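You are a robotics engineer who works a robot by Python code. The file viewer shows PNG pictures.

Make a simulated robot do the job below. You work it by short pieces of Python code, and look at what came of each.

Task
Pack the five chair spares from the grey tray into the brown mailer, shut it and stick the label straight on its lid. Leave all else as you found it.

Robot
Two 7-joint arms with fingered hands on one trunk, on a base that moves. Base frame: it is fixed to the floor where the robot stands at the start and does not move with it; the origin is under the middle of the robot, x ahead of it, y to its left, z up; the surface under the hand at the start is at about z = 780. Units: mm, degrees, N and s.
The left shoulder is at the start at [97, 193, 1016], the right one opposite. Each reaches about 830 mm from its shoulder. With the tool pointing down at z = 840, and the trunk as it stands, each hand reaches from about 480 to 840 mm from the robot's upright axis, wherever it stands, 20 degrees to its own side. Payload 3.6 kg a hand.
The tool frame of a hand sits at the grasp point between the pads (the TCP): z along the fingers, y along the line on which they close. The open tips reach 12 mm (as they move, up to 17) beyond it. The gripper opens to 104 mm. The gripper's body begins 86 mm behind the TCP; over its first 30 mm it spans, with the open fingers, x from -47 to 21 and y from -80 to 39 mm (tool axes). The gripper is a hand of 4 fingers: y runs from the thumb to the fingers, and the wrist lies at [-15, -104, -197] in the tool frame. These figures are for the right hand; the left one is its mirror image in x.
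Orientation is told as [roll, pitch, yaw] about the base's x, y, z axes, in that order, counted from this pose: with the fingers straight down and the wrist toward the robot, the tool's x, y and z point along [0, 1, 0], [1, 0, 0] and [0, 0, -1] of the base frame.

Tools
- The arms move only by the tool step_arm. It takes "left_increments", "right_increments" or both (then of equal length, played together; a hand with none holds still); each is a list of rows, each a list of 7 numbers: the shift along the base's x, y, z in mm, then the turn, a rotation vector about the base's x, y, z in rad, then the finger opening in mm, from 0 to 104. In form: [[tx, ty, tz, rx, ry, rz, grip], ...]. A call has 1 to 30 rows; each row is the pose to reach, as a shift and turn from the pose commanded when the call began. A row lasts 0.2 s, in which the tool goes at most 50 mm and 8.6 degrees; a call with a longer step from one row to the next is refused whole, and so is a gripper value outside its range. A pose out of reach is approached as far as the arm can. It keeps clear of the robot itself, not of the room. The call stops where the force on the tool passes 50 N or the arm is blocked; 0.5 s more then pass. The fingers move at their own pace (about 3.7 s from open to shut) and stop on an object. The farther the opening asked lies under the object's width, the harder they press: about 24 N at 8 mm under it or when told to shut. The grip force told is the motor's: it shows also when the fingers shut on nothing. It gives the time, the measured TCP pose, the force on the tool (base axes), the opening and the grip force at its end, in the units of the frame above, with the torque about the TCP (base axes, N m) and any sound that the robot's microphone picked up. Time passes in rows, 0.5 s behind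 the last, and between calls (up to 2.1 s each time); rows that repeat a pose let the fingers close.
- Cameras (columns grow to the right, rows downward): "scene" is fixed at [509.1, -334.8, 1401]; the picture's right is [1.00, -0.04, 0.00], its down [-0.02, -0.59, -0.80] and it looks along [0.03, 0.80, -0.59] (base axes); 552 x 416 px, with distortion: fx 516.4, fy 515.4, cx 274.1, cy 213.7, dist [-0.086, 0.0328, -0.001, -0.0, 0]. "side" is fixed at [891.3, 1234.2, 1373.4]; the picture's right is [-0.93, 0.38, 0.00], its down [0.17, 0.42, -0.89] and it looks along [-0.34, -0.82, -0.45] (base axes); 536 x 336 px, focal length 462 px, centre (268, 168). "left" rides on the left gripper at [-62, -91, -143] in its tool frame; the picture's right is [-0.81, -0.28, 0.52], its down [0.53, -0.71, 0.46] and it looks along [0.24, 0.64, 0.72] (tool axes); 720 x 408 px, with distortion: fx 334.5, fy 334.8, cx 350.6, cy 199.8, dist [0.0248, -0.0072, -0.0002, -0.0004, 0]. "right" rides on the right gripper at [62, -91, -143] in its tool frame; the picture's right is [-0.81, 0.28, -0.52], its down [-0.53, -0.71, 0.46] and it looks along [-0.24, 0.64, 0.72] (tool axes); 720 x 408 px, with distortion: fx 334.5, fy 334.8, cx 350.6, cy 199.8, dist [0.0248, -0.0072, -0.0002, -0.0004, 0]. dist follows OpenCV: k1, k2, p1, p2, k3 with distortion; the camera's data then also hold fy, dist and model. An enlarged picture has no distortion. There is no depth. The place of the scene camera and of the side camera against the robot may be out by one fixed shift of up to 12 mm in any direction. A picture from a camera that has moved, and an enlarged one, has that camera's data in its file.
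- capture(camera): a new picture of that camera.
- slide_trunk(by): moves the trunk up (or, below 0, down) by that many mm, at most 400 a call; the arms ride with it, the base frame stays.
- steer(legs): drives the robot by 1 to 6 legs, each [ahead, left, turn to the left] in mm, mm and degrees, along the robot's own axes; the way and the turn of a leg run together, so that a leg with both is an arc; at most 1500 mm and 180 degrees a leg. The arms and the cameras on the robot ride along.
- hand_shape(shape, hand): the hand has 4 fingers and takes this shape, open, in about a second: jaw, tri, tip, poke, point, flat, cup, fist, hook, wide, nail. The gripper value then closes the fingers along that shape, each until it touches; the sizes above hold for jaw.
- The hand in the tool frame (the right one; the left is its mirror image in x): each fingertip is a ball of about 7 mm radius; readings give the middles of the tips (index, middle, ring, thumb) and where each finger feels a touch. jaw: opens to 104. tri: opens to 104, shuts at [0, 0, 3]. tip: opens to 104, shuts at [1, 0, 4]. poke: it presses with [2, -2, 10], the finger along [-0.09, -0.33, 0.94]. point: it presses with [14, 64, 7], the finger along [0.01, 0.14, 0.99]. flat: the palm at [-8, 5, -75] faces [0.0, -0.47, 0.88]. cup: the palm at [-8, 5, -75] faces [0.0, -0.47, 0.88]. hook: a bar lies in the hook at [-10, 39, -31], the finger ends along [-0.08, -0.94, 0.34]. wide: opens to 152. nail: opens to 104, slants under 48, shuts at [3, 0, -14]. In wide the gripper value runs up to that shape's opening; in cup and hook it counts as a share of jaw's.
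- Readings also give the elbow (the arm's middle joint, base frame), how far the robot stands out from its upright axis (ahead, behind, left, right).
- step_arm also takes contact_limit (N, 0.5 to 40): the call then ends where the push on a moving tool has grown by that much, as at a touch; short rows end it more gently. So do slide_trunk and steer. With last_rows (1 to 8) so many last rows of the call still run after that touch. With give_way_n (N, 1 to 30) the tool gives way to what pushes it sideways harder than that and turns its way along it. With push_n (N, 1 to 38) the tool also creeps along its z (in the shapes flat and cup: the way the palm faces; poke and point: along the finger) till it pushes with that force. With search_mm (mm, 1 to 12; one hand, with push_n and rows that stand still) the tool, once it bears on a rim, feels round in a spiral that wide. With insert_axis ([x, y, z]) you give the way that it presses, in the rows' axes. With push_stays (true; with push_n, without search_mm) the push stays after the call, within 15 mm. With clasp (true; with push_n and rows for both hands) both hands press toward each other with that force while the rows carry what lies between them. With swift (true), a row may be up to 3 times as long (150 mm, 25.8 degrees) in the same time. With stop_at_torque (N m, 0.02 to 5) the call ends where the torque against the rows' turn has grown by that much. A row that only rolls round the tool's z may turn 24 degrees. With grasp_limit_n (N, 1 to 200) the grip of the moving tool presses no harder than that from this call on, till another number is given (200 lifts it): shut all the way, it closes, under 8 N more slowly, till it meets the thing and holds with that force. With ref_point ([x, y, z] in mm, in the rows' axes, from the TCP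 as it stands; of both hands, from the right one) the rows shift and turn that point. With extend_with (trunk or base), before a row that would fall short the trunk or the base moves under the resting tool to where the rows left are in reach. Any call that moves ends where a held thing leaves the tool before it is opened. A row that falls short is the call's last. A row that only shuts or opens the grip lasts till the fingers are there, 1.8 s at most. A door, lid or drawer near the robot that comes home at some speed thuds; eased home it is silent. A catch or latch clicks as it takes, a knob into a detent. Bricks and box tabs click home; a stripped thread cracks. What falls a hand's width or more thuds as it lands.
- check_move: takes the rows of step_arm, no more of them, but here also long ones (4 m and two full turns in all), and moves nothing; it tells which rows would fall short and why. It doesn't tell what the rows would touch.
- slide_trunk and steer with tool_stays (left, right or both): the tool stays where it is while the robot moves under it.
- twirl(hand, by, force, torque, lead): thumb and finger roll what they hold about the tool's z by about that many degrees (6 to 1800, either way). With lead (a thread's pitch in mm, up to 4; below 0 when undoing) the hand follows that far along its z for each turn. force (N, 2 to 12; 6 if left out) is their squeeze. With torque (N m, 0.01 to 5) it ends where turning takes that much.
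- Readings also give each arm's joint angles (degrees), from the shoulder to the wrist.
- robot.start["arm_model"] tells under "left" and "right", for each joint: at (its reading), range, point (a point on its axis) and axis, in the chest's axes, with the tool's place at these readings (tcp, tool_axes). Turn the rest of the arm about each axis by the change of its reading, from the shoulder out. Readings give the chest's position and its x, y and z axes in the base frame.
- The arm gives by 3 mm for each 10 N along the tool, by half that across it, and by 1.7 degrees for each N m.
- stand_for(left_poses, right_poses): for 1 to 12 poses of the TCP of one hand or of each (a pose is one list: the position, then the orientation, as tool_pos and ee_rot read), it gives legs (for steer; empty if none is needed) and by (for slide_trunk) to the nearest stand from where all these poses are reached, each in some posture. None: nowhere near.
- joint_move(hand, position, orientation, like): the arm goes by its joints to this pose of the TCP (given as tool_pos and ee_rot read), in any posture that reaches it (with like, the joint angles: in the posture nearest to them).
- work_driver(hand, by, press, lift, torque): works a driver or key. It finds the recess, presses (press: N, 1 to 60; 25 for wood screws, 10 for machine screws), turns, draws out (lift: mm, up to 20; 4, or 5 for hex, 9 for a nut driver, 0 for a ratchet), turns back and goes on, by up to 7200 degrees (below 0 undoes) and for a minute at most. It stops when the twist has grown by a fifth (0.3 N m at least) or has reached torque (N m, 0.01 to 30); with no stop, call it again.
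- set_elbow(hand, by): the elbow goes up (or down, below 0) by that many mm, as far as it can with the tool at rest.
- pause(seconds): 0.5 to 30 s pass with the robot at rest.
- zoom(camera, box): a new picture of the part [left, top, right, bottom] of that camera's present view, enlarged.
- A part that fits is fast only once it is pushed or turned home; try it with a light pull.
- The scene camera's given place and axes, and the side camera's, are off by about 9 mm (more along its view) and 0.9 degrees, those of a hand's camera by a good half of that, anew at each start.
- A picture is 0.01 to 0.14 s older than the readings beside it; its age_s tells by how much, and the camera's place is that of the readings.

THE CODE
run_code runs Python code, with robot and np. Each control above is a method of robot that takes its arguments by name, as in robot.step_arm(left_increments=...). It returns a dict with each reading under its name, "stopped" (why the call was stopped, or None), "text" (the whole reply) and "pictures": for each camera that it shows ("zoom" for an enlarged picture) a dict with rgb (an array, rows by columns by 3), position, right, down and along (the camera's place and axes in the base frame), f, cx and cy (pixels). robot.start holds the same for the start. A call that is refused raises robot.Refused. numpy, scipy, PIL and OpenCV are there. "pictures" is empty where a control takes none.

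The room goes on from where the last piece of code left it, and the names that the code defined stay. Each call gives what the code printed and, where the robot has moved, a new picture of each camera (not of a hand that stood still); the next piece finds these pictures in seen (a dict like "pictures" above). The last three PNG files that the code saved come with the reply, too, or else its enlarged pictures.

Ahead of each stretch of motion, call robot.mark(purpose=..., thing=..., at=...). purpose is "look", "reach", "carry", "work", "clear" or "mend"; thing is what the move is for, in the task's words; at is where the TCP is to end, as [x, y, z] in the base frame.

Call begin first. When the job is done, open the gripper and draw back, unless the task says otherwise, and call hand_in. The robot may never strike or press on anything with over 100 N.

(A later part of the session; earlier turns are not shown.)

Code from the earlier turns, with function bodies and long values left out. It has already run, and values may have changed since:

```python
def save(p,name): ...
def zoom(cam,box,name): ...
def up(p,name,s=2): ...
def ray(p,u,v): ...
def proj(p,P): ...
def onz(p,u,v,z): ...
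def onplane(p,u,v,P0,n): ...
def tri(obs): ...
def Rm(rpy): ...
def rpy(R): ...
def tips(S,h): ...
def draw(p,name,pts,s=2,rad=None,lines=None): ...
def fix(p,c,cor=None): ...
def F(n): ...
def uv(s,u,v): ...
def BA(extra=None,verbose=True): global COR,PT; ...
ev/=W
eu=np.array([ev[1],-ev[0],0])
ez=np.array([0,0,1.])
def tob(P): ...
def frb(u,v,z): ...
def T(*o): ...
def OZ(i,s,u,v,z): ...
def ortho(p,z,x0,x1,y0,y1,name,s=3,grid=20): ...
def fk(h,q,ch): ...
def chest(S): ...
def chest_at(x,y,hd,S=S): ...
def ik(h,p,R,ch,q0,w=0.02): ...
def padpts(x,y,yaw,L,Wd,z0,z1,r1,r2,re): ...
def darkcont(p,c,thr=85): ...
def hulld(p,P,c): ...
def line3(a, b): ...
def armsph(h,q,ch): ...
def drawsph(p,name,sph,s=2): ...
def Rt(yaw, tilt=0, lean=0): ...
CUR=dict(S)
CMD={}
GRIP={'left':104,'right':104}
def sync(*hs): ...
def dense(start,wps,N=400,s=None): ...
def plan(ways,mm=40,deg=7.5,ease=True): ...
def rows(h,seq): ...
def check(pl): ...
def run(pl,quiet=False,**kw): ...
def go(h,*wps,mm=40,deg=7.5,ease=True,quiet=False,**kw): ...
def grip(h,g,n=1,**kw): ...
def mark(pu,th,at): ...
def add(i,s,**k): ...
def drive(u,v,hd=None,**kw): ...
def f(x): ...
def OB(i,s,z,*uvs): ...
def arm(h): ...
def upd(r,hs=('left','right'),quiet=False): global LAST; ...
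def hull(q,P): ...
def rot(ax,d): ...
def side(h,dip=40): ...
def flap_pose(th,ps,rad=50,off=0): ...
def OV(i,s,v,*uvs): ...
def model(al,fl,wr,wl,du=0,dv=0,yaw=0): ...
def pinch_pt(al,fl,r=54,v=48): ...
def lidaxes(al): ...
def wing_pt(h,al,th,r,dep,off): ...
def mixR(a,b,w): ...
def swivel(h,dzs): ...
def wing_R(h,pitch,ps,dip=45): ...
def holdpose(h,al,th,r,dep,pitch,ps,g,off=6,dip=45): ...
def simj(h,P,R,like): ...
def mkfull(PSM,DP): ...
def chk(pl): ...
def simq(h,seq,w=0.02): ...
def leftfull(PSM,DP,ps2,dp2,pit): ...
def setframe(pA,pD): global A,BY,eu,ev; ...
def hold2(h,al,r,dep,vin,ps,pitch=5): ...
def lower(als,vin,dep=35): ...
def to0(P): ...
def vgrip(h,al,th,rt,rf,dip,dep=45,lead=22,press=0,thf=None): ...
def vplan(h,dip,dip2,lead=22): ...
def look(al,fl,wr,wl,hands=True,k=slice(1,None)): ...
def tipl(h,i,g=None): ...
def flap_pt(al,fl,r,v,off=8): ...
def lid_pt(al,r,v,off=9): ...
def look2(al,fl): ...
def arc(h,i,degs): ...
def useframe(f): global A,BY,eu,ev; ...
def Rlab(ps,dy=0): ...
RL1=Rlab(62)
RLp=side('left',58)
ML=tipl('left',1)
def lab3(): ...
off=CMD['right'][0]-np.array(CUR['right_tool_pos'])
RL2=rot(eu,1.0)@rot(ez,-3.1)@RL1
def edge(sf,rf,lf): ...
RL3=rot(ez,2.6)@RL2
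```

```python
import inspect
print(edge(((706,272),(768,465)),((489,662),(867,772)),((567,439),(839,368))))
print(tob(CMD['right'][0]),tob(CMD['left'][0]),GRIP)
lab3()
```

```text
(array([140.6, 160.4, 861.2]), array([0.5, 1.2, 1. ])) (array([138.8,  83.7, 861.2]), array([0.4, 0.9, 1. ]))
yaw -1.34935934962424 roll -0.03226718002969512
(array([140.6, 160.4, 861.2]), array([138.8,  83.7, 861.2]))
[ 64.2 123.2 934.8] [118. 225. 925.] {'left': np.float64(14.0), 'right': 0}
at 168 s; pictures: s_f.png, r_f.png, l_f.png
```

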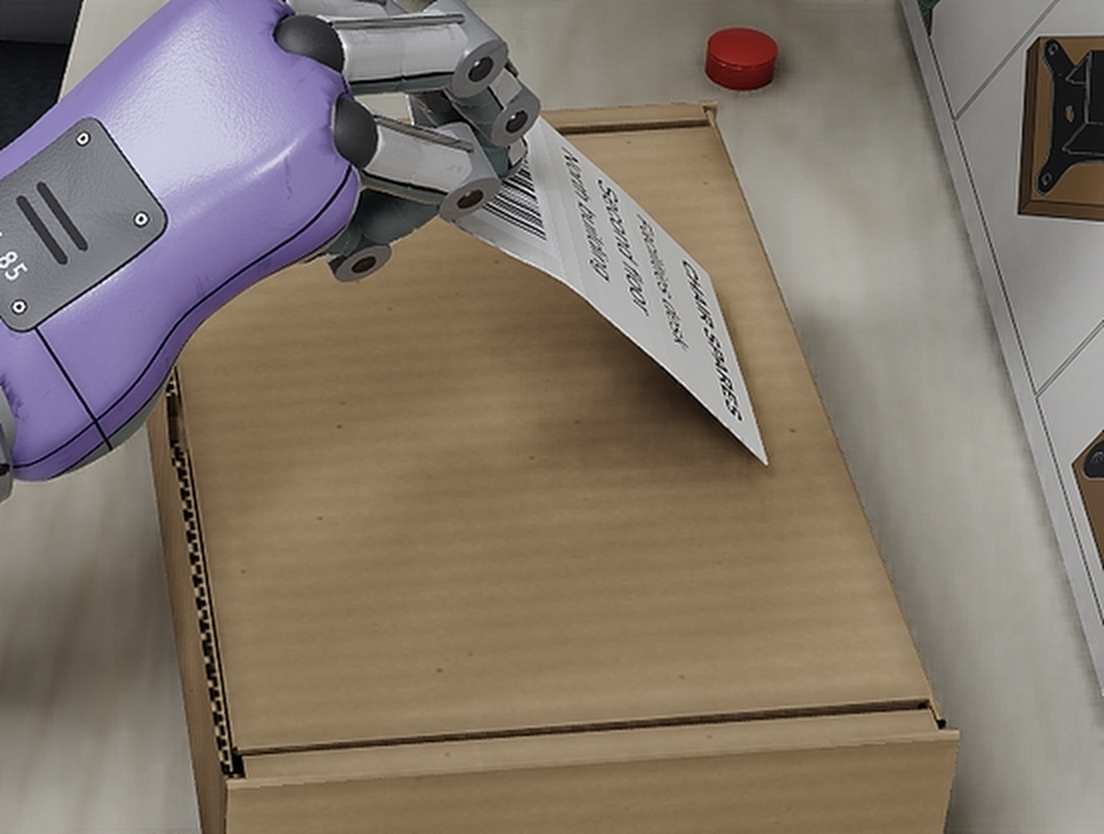

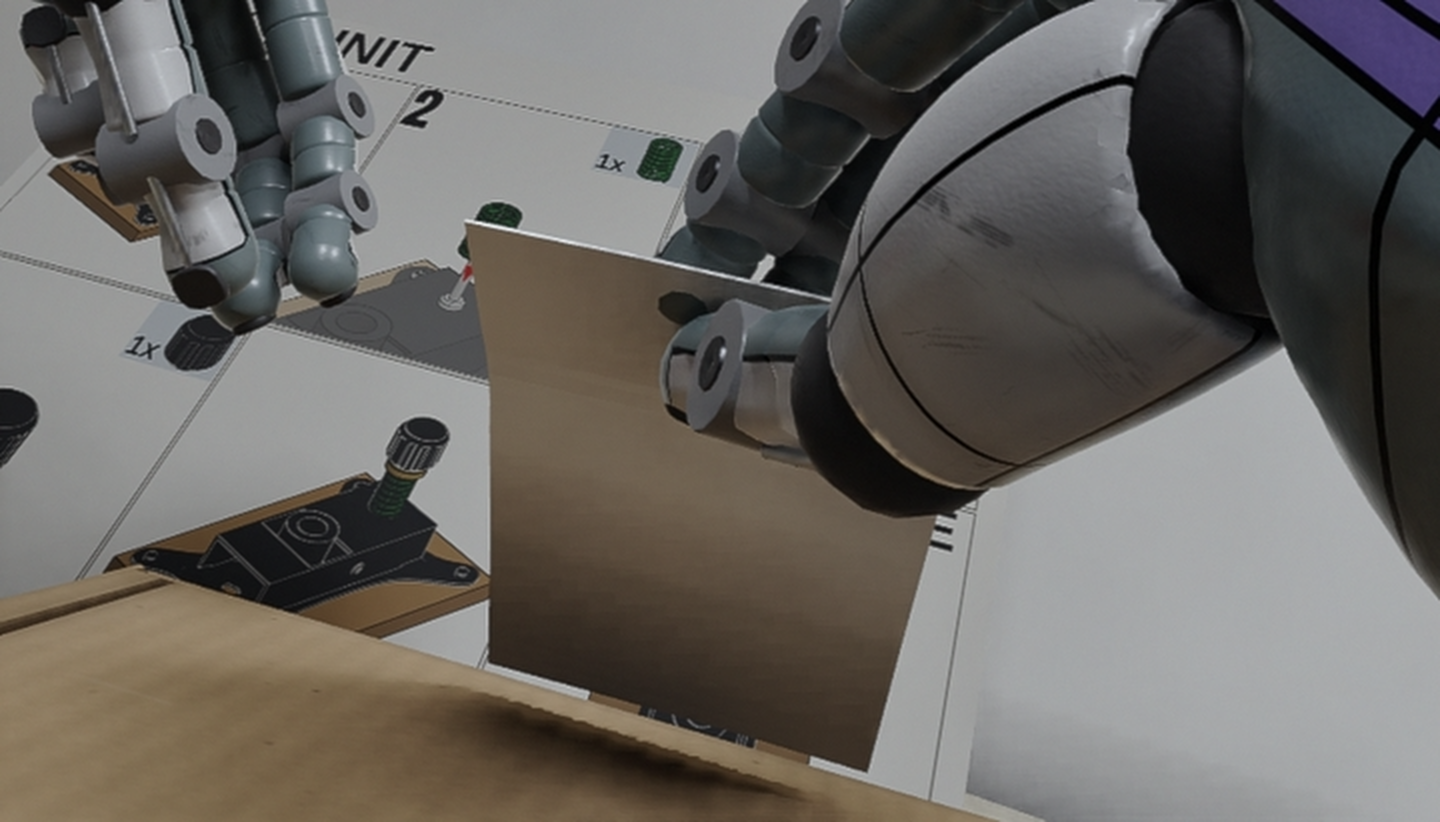

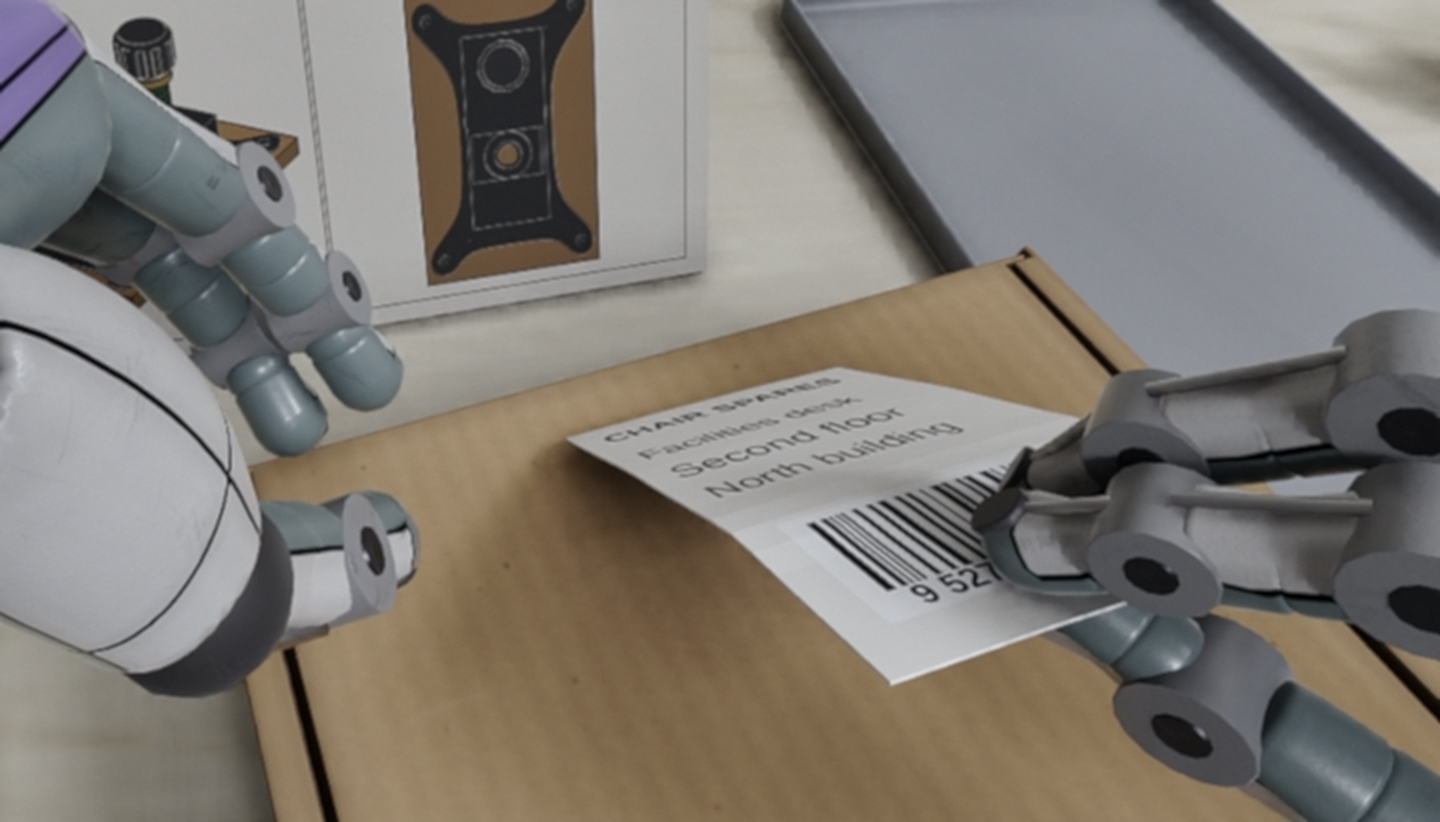

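```python
def yw(P): 
    P=np.array(P); d=P[0]-P[1]; return np.degrees(np.arctan2(-d[0],d[1]))
a=OB('l_f',2,856,(252,466),(1005,263)); print(a,yw(a))
a=OB('l_f',2,861.2,(567,439),(839,368)); print(a,yw(a))
a=OB('s_f',2,856,(716,122),(933,698)); print(a,yw(a))
a=OB('s_f',2,861.2,(706,272),(768,465)); print(a,yw(a))
a=np.array(OB('s_f',2,856,(238,748),(925,700))); d=a[1]-a[0]; print(a,np.degrees(np.arctan2(d[1],d[0])))
print(tips(CUR,'right')); print(arm('right'),arm('left'))
print(np.round(RL3,3), ML)
```

```text
[[158.5 237.3 856. ]
 [157.6  13.3 856. ]] -0.2417460107271155
[[140.  161.4 861.2]
 [138.2  84.8 861.2]] -1.355951596480152
[[159.9 235.1 856. ]
 [159.1   7.5 856. ]] -0.20581122313973868
[[140.8 161.2 861.2]
 [139.1  84.2 861.2]] -1.2270080431554171
[[  4.4   7.6 856. ]
 [157.2   7.1 856. ]] -0.20035427637717426
[[600.2 357.6 940.8]
 [607.2 343.7 935.2]
 [560.8 292.8 951.1]
 [598.1 350.6 928.7]]
[[-131.1   14.9  915.8   45. ]
 [-156.6  -23.5  896.4   48. ]
 [-182.2  -61.8  877.    62. ]
 [-202.6  -92.5  861.5   65. ]
 [-223.1 -123.2  846.    60. ]
 [-248.6 -161.6  826.6   50. ]
 [-292.4 -209.5  829.3   58. ]
 [-360.6 -216.8  970.2   60. ]
 [ -81.4   35.4  927.6   42. ]
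 [ -41.7   51.9  937.    34. ]
 [  -7.    66.3  945.2   32. ]] [[  12.9  342.4 1085.3   45. ]
 [ -21.9  352.3 1119.9   48. ]
 [ -56.6  362.1 1154.5   62. ]
 [ -84.4  370.  1182.1   65. ]
 [-112.2  377.9 1209.8   60. ]
 [-146.9  387.7 1244.4   50. ]
 [-204.6  378.8 1272.8   58. ]
 [-276.9  265.8 1192.    60. ]
 [  45.9  318.8 1048.1   42. ]
 [  72.3  299.9 1018.4   34. ]
 [  95.3  283.4  992.4   32. ]]
[[-0.5  0.5  0.8]
 [ 0.9 -0.   0.5]
 [ 0.3  0.9 -0.4]] [ 8.9 14.1  4.2]
at 168 s; pictures: none, as the robot has not moved
```

```python
j=T(('r_f',2,712,362),('l_f',2,1183,735)); print(j[1:])
Rr=Rm(CUR['right_ee_rot']); jt=Rr.T@(j[0]-CUR['right_tool_pos']); print('thumb joint tool',jt)
nl=T(('r_f',2,467,222),('l_f',2,892,684)); print('near left',nl[1:], Rr.T@(nl[0]-CUR['right_tool_pos']))
h2=T(('r_f',2,489,362),('l_f',2,733,535)); print('hinge',h2[1:], Rr.T@(h2[0]-CUR['right_tool_pos']))
RL4=rot(ez,1.1)@CMD['right'][1]
for dp in (0,-2,-4):
    R_=rot(ev,dp)@RL4; print(dp,'joint',tob(frb(36.5,122,878)+R_@jt),'hinge',tob(frb(36.5,122,878)+R_@(Rr.T@(h2[0]-CUR['right_tool_pos']))))
```

```text
(array([ 40.7, 121.8, 927. ]), array([1.4, 1.4]))
thumb joint tool [  8.1 -19.1 -15.8]
near left (array([ 57.2, 163. , 938.2]), array([1.6, 1.6])) [39.8 -2.9 13. ]
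hinge (array([ 88.4, 162.7, 918.7]), array([1.5, 1.5])) [21.3 -5.4 44.7]
0 joint [ 11.9 121.5 869.4] hinge [ 59.  163.  860.9]
-2 joint [ 12.2 121.5 868.6] hinge [ 59.6 163.  861.7]
-4 joint [ 12.5 121.5 867.7] hinge [ 60.1 163.  862.5]
at 168 s; pictures: none, as the robot has not moved
```

```python
ht=Rr.T@(h2[0]-CUR['right_tool_pos']); off=CMD['right'][0]-CUR['right_tool_pos']
Rerr=Rr@CMD['right'][1].T
E=np.array([139.9,161.5,856.3]); w=[]
for th,dp,dz in ((47.8,0,2.0),(42,-0.4,0),(32,-1.1,0),(22,-1.8,0),(12,-2.5,0),(4.8,-3,0)):
    R_=rot(ev,dp)@RL4
    H=frb(E[0]-77.7*np.cos(np.radians(th)),162.0,E[2]+dz+77.7*np.sin(np.radians(th)))
    P=H-Rerr@R_@ht+off; w.append((P,R_,0)); print(tob(P))
pl=plan({'right':w},mm=9,deg=2); print(len(pl['right']),chk(pl))
RL5=w[-1][1]
if 'every row is in reach' in chk(pl):
    mark('carry','label',w[-1][0]); run(pl); lab3()
```

```text
[ 64.2 122.  932. ]
[ 58.5 122.  924.3]
[ 50.2 122.  913.2]
[ 43.8 122.  900.8]
[ 39.7 122.  887.6]
[ 38.1 122.  877.7]
9 every row is in reach
t 170.0 stopped: - | right_touch: [[8.2, -1.3, 2.9], [-7.6, -1.4, 3.3], -, [-0.2, -2.2, 3.1]]
  right box [ 39.7 120.9 876.6] rot [32.9, -64.7, 0.2] F [-1.9, 0.9, -0.4] w 0.0 g 8.4 q [50, 1, -66, 96, -83, -31, 106] elb [-321, -223, 817]
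at 170 s; pictures: scene, right, side, s_f.png, r_f.png, l_f.png
```

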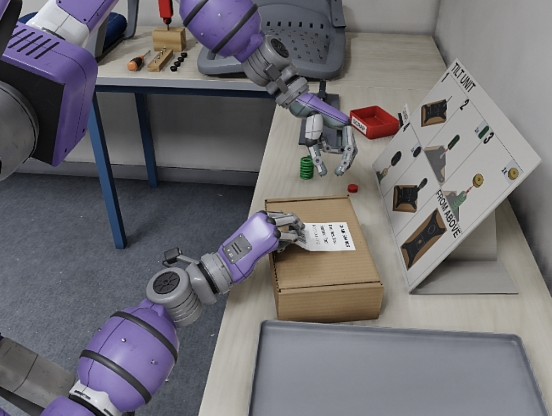

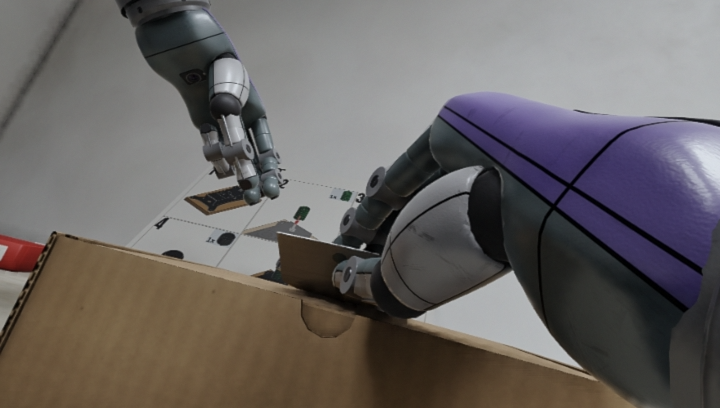

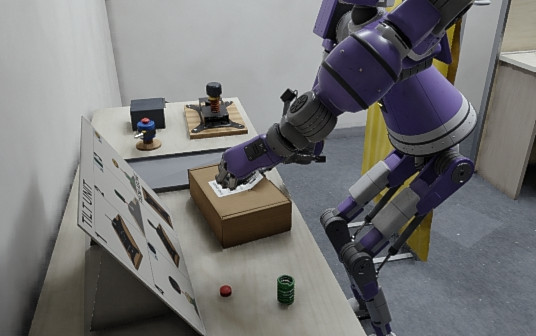

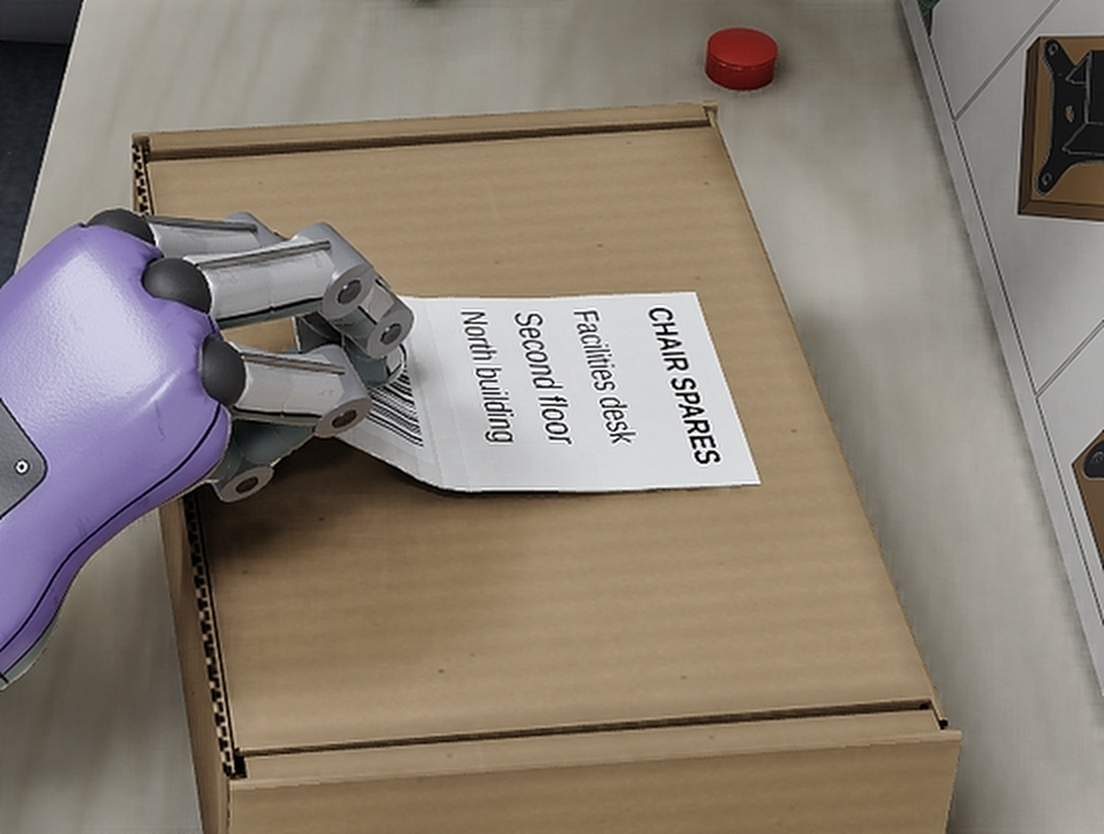

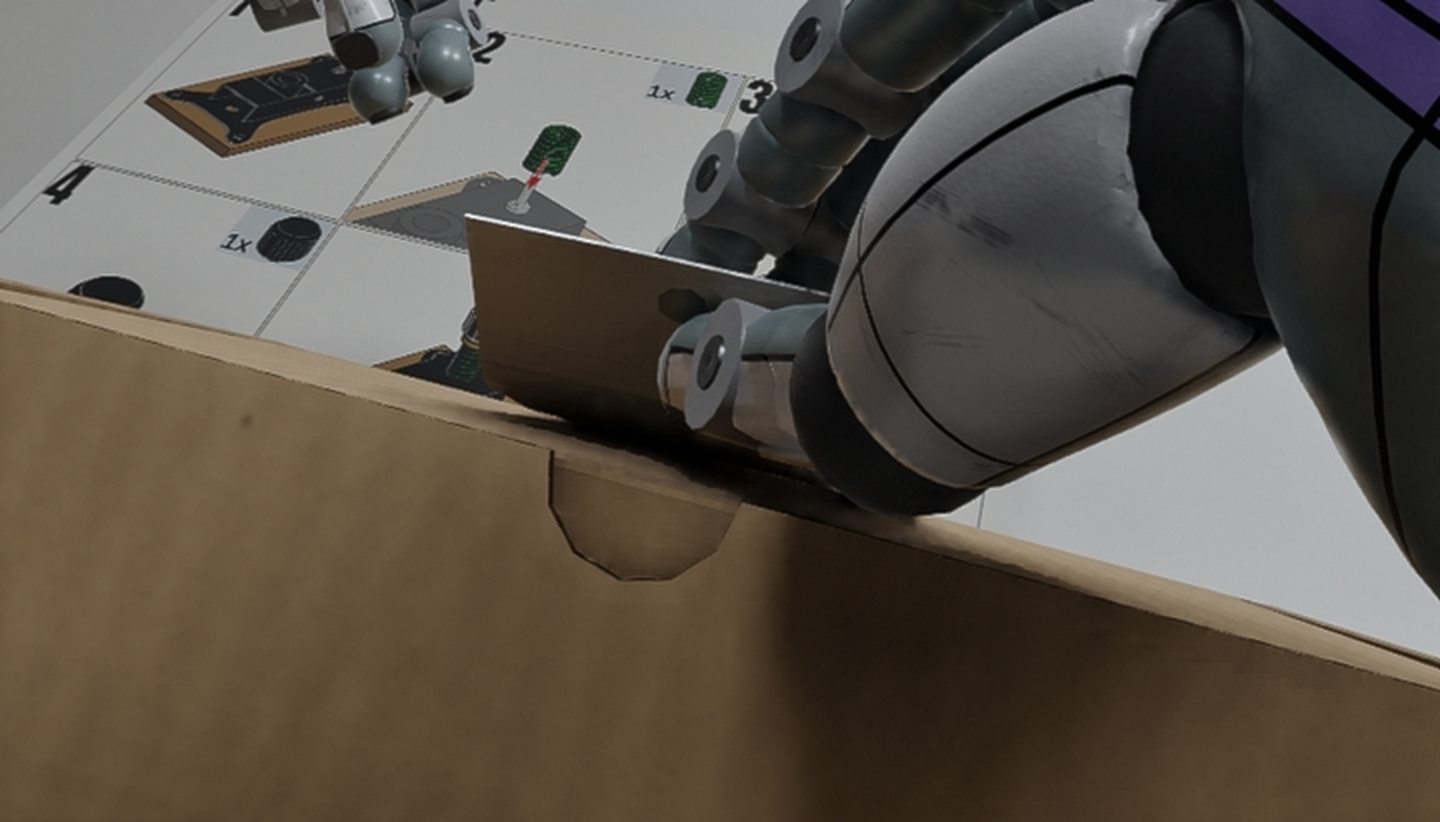

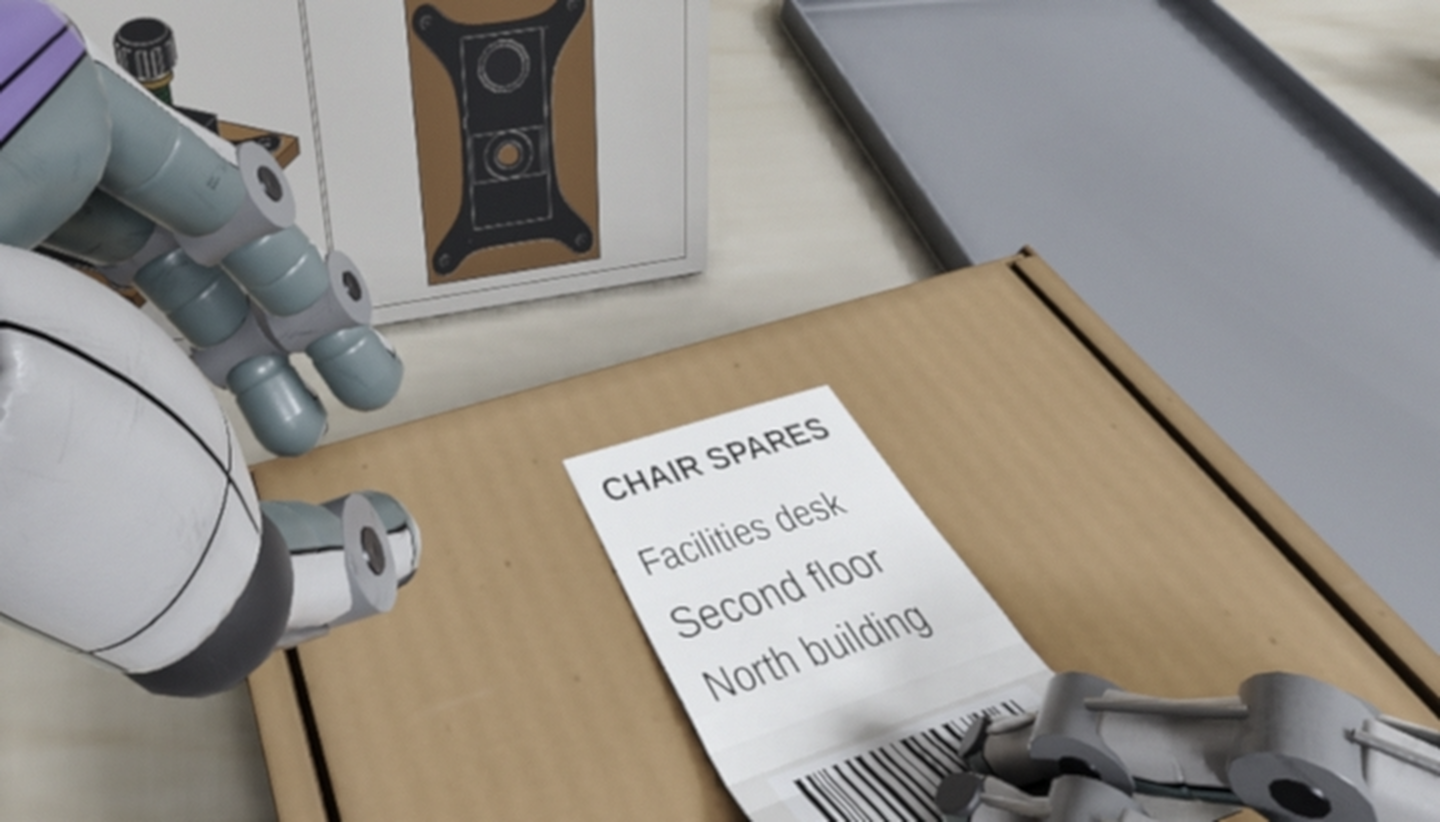

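```python
a=OB('l_f',2,856,(563,460),(828,386)); print(a,yw(a))
a=OB('s_f',2,856,(695,293),(761,484)); print(a,yw(a))
print(T(('s_f',2,695,293),('l_f',2,563,460))[1:],T(('s_f',2,761,484),('l_f',2,828,386))[1:])
Rl=Rm(CUR['left_ee_rot']); tl=[Rl.T@(p-CUR['left_tool_pos']) for p in tips(CUR,'left')]; print(tl)
def LP(u,v,z): return frb(u,v,z)-RLp@ML
for t_ in tl: print(tob(LP(125,122,863)+RLp@t_))
print([tob(p) for p in tips(CUR,'right')])
print(CUR['left_force'] if 'left_force' in CUR else list(CUR.keys()))
pl=plan({'left':[(LP(127,170,900),RLp,14),(LP(127,122,872),RLp,14)]}); print(len(pl['left']),chk(pl))
print(np.round(RLp,2).tolist())
```

```text
[[137.3 163.  856. ]
 [136.5  87.3 856. ]] -0.5760434325954698
[[138.  159.5 856. ]
 [137.7  83.5 856. ]] -0.16780699664165585
(array([138.5, 162.2, 853.8]), array([0.2, 0.2])) (array([138. ,  85.7, 853.9]), array([0.5, 0.5]))
[array([-9.6, 14.1,  4.2]), array([ 8.9, 14.1,  4.2]), array([ 24.9,  -6.5, -54.9]), array([  0.1, -15.4,   2.5])]
[125.  106.3 872.8]
[125. 122. 863.]
[104.4 166.9 904.6]
[ 95.5 115.4 869.1]
[array([ 40.1, 129.7, 881.8]), array([ 49. , 115.3, 876.4]), array([ -1.5,  66. , 890.4]), array([ 38.4, 122.7, 869.6])]
['stopped', 'text', 't', 'left_tool_pos', 'left_ee_rot', 'left_ft_force', 'left_moment', 'left_gripper_width', 'left_grasp_force', 'left_shape', 'left_fingertips', 'left_joint angles', 'left_elbow', 'right_tool_pos', 'right_ee_rot', 'right_ft_force', 'right_moment', 'right_gripper_width', 'right_grasp_force', 'right_shape', 'right_fingertips', 'right_joint angles', 'right_elbow', 'trunk travel left (down, up)', 'robot x, y, heading', 'stands out', 'chest position', 'chest axes', 'pictures', 'arm_model', "right joints allow a turn about the tool's z of", 'stopped in row 5 (right hand)', "left joints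 allow a turn about the tool's z of", 'right hand out of reach, approached as far as the arm can', 'right_touch']
4 every row is in reach
[[-0.04, 1.0, 0.03], [0.85, 0.05, -0.53], [-0.53, 0.0, -0.85]]
at 170 s; pictures: scene, side
```

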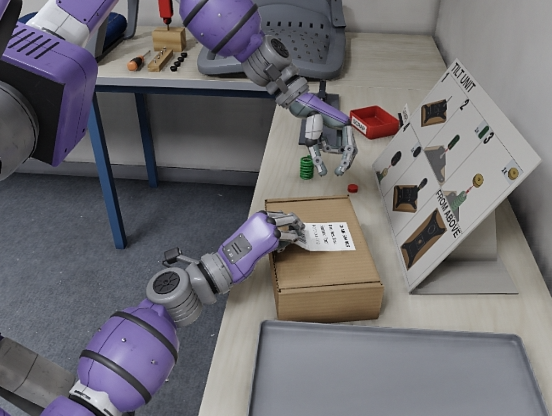

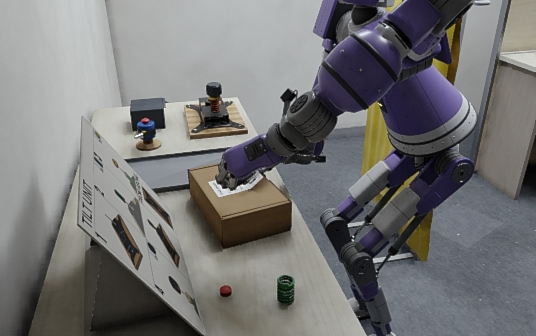

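```python
mark('reach','label',LP(125,123,869))
go('left',(LP(126,165,898),RLp,14),(LP(125,123,869),RLp,14),mm=32)
print(tob(tips(CUR,'left')[1])); F0=np.array(CUR['left_ft_force'])
mark('work','label',LP(125,123,858))
go('left',(LP(125,123,855),RLp,14),mm=2.5,ease=False,contact_limit=3.5)
print(tob(tips(CUR,'left')[1]),np.array(CUR['left_ft_force'])-F0); lab3()
```

```text
t 171.5 stopped: - | right_touch: [[7.6, -0.9, 2.8], [-8.9, -2.8, 3.1], -, [-0.1, -2.8, 2.7]]
  left box [113.6 116.3 875.9] rot [-32.2, 0.0, 2.4] F [-0.1, -0.6, 0.2] w 14.1 g 0.1 q [-11, 121, 13, 114, 32, -10, 122] elb [-163, 384, 1216]
[127.7 121.5 867.6]
t 172.9 stopped: stopped in row 5 (left hand): the force on the tool changed by as much as was asked; the commanded pose now li | left_touch: [-, [13.1, 11.7, 11.2], -, -] / right_touch: [[8.3, -1.2, 2.4], [-8.7, -1.8, 3.7], -, [-1.2, -2.6, 2.9]]
  left box [112.7 116.6 871.4] rot [-32.3, -0.1, 2.4] F [0.0, 0.7, 0.6] w 14.7 g 0.0 q [-12, 120, 14, 114, 31, -10, 122] elb [-161, 385, 1208]
  OFF left [110.9 117.7 863.3]
[126.8 121.8 863.1] [0.1 1.3 0.4]
at 173 s; pictures: scene, left, side, s_f.png, r_f.png, l_f.png
```

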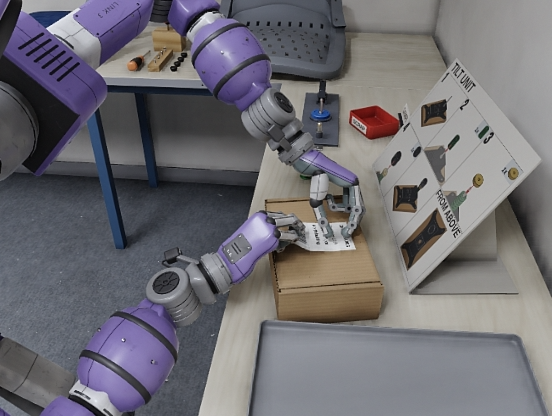

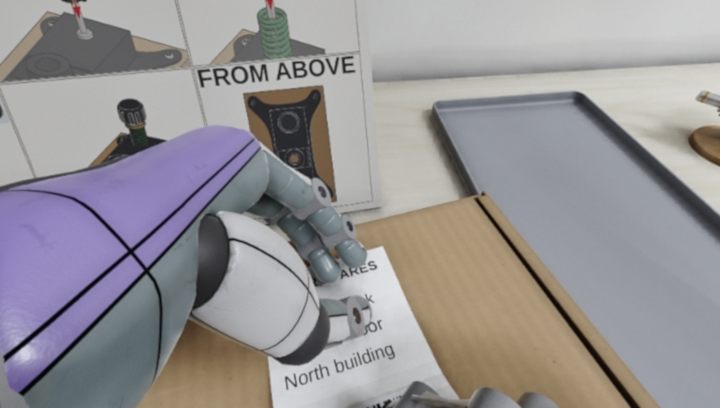

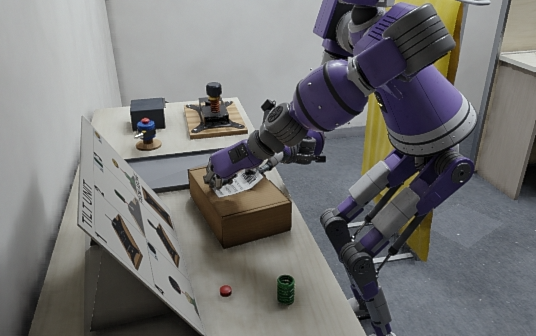

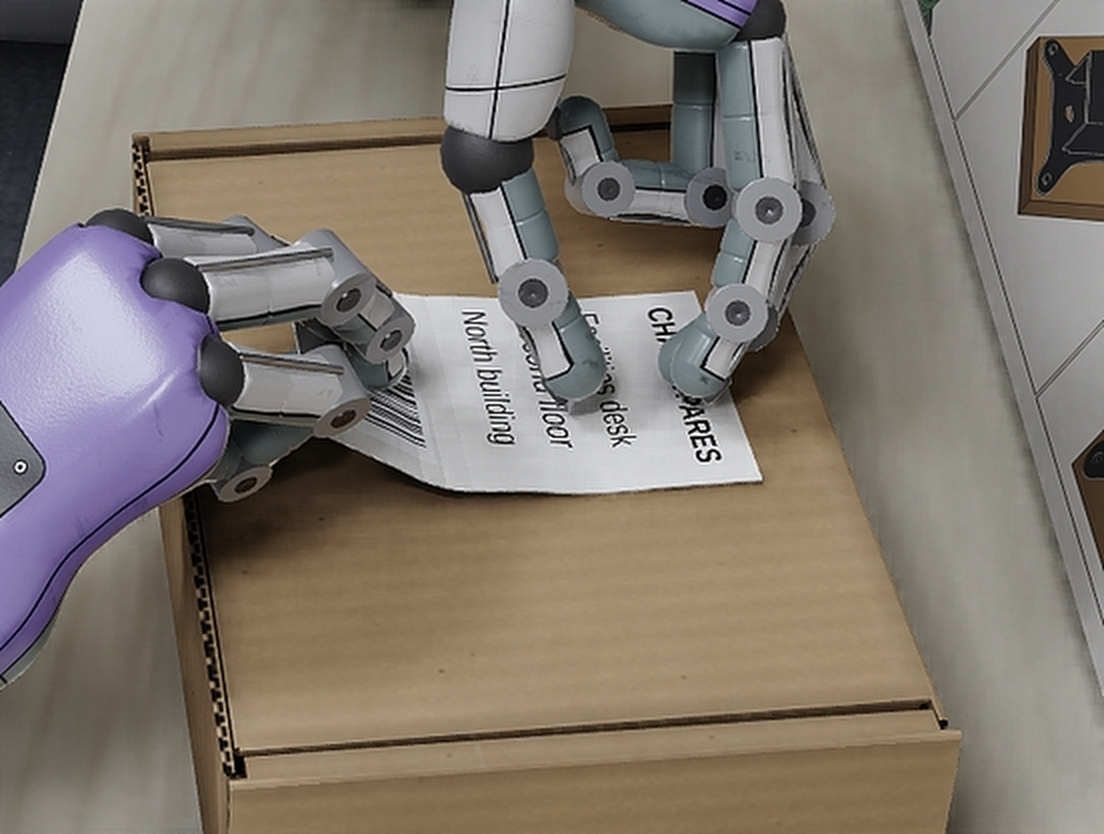

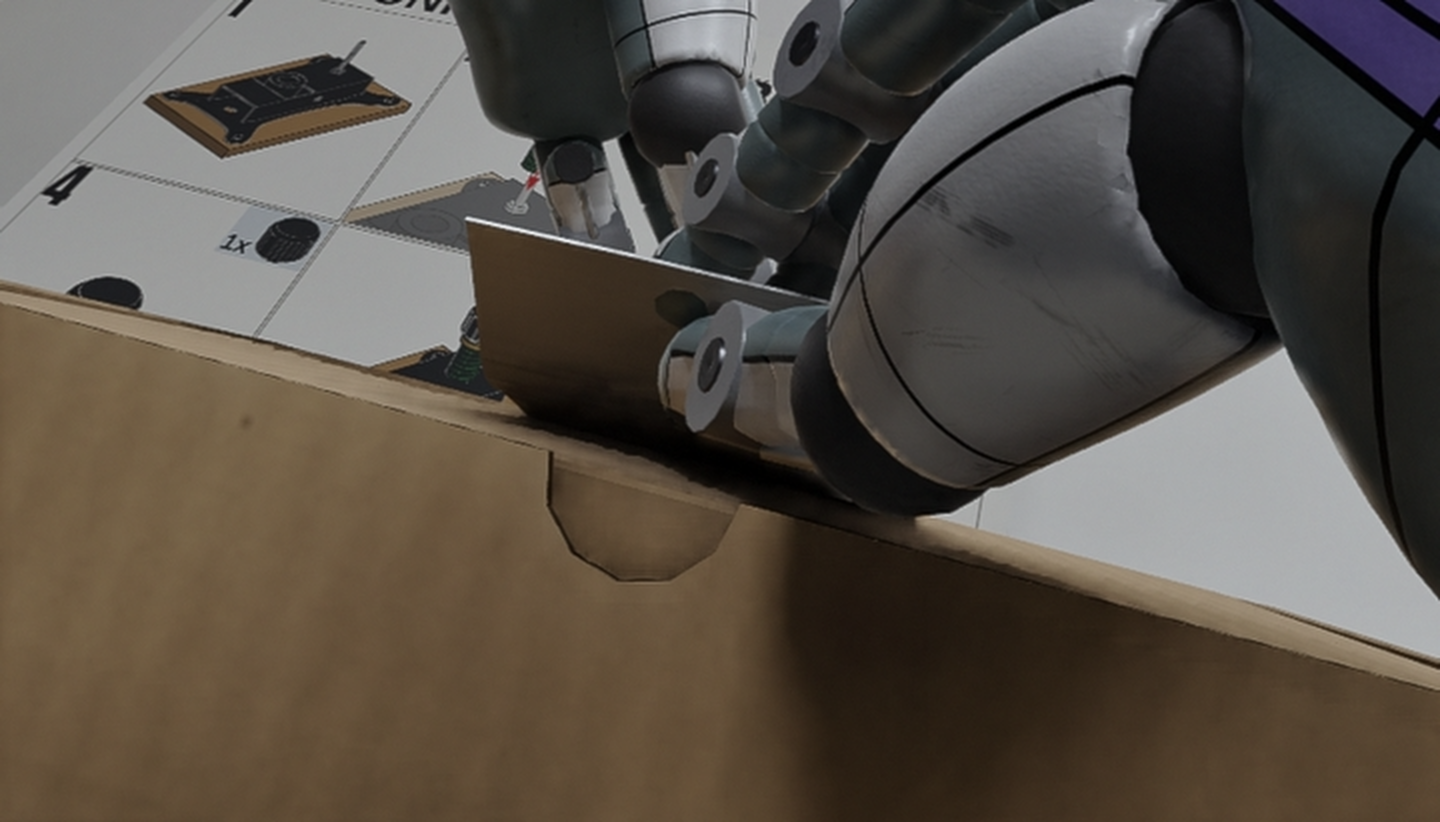

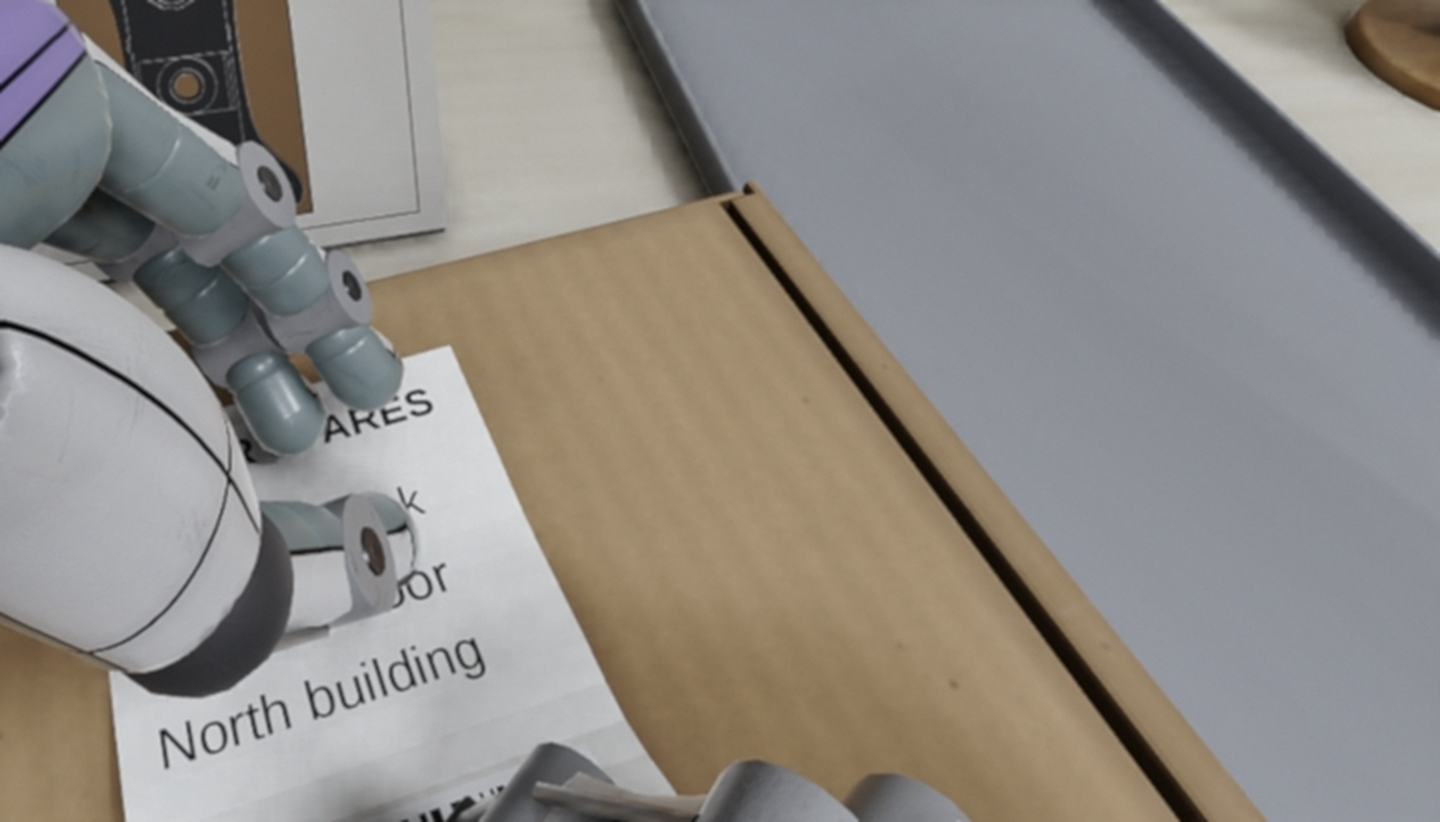

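```python
print(CUR['text'])
zoom('scene',[290,215,370,265],'s_g'); draw(F('s_g'),'s_g',[],s=2)
zoom('side',[195,160,275,210],'d_g'); draw(F('d_g'),'d_g',[],s=2)
```

```text
t: 172.9
left_tool_pos: [647.3, 345.7, 871.4]
left_ee_rot: [-32.3, -0.1, 2.4]
left_ft_force: [0.0, 0.7, 0.6]
left_moment: [-0.06, 0.0, -0.03]
left_gripper_width: 14.7
left_grasp_force: 0.0
left_shape: tri
left_fingertips: [[-9.6, 14.1, 4.2], [8.9, 14.1, 4.2], [24.9, -6.5, -54.9], [0.1, -15.4, 2.5]]
left_touch: [-, [13.1, 11.7, 11.2], -, -]
left_joint angles: [-12.0, 120.0, 13.6, 114.3, 31.3, -10.4, 121.7]
left_elbow: [361.4, 600.7, 1208.3]
right_tool_pos: [573.9, 346.4, 876.8]
right_ee_rot: [33.1, -64.7, 0.1]
right_ft_force: [-0.9, -0.4, -0.2]
right_moment: [0.0, -0.01, 0.01]
right_gripper_width: 0.0
right_grasp_force: 9.1
right_shape: tri
right_fingertips: [[8.4, 3.8, 4.2], [-9.1, 3.5, 4.6], [-25.4, -4.1, -65.1], [-0.1, -8.4, 1.8]]
right_touch: [[8.3, -1.2, 2.4], [-8.7, -1.8, 3.7], -, [-1.2, -2.6, 2.9]]
right_joint angles: [49.6, 1.0, -65.8, 95.8, -82.6, -31.5, 105.8]
right_elbow: [230.8, -14.3, 817.2]
left joints allow a turn about the tool's z of: [360.0, -170.0]
trunk travel left (down, up): [-345.0, 191.0]
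robot x, y, heading: [77.4, 185.3, -9.2]
stands out: [587.0, 275.0, 537.0, 260.0]
chest position: [136.3, 172.4, 1122.4]
chest axes: [[0.8379, -0.1356, -0.5287], [0.1598, 0.9871, 0.0001], [0.5219, -0.0846, 0.8488]]
stopped in row 5 (left hand): the force on the tool changed by as much as was asked; the commanded pose now lies on the row's line, as far along as the tool got
at 173 s; pictures: s_g.png, d_g.png
```

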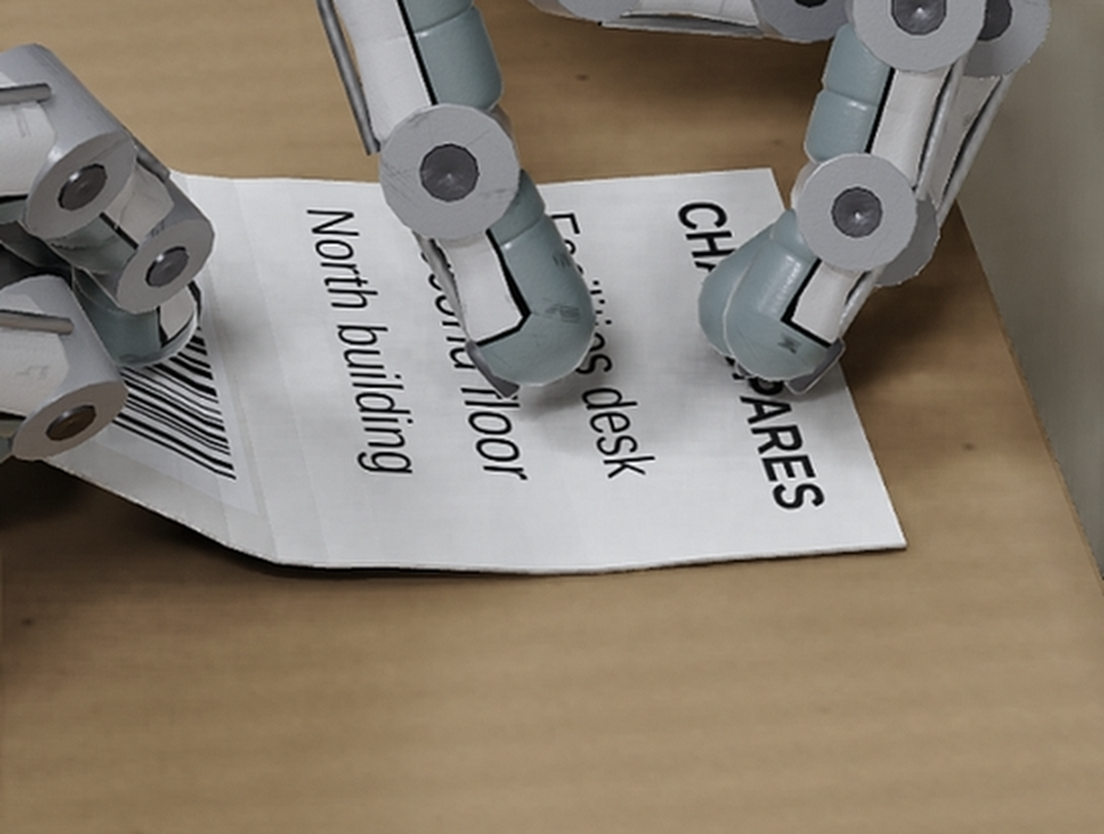

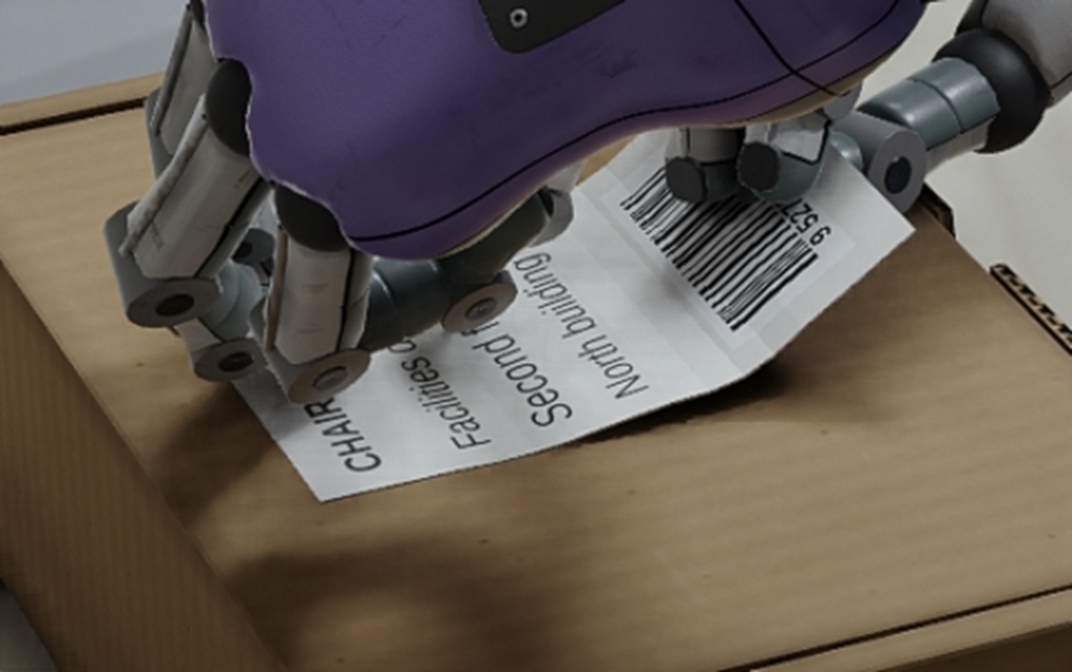

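```python
P0,R0=CMD['right']
w=[(P0+R0[:,1]*5-eu*2,R0,12),(frb(14,120,891),R0,16),(frb(-15,105,905),R0,20),(frb(-45,40,925),R0,24)]
plr=plan({'right':w},mm=25); print(chk(plr))
mark('work','label',LP(126,122,860.5))
run({'left':[(CMD['left'][0]-ez*1.3,CMD['left'][1],14),(CMD['left'][0]-ez*2.4,CMD['left'][1],14)]})
print(tob(tips(CUR,'left')[1]),np.array(CUR['left_ft_force'])-F0)
mark('clear','label',w[1][0])
run({'right':[(P0+R0[:,1]*1.0,R0,4),(P0+R0[:,1]*2.5-eu*0.5,R0,8),(P0+R0[:,1]*4-eu*1.5,R0,12),(P0+R0[:,1]*4.5-eu*6+ez*2,R0,14),(frb(22,121,889),R0,15),(frb(6,119,894),R0,16),(frb(-6,116,897),R0,16)]})
lab3()
```

```text
every row is in reach
t 173.4 stopped: - | left_touch: [-, [11.9, 12.4, 11.9], -, -] / right_touch: [[7.7, -1.3, 2.5], [-9.0, -1.8, 3.5], -, [-0.7, -2.3, 3.8]]
  left box [112.7 117.1 871.2] rot [-32.3, -0.2, 2.3] F [1.1, -1.1, 4.2] w 14.7 g 0.1 q [-12, 120, 14, 114, 31, -10, 122] elb [-164, 386, 1207]
[118.  131.4 878. ] [ 1.2 -0.5  4. ]
t 175.7 stopped: - | right_touch: [-, -, -, [0.8, -10.6, 3.8]]
  right box [ -5.5 116.9 894.8] rot [32.8, -64.6, 0.2] F [1.1, -0.6, -0.6] w 18.7 g 0.0 q [44, 4, -67, 106, -78, -33, 95] elb [-351, -231, 807]
at 176 s; pictures: scene, right, side, s_f.png, r_f.png, l_f.png
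```

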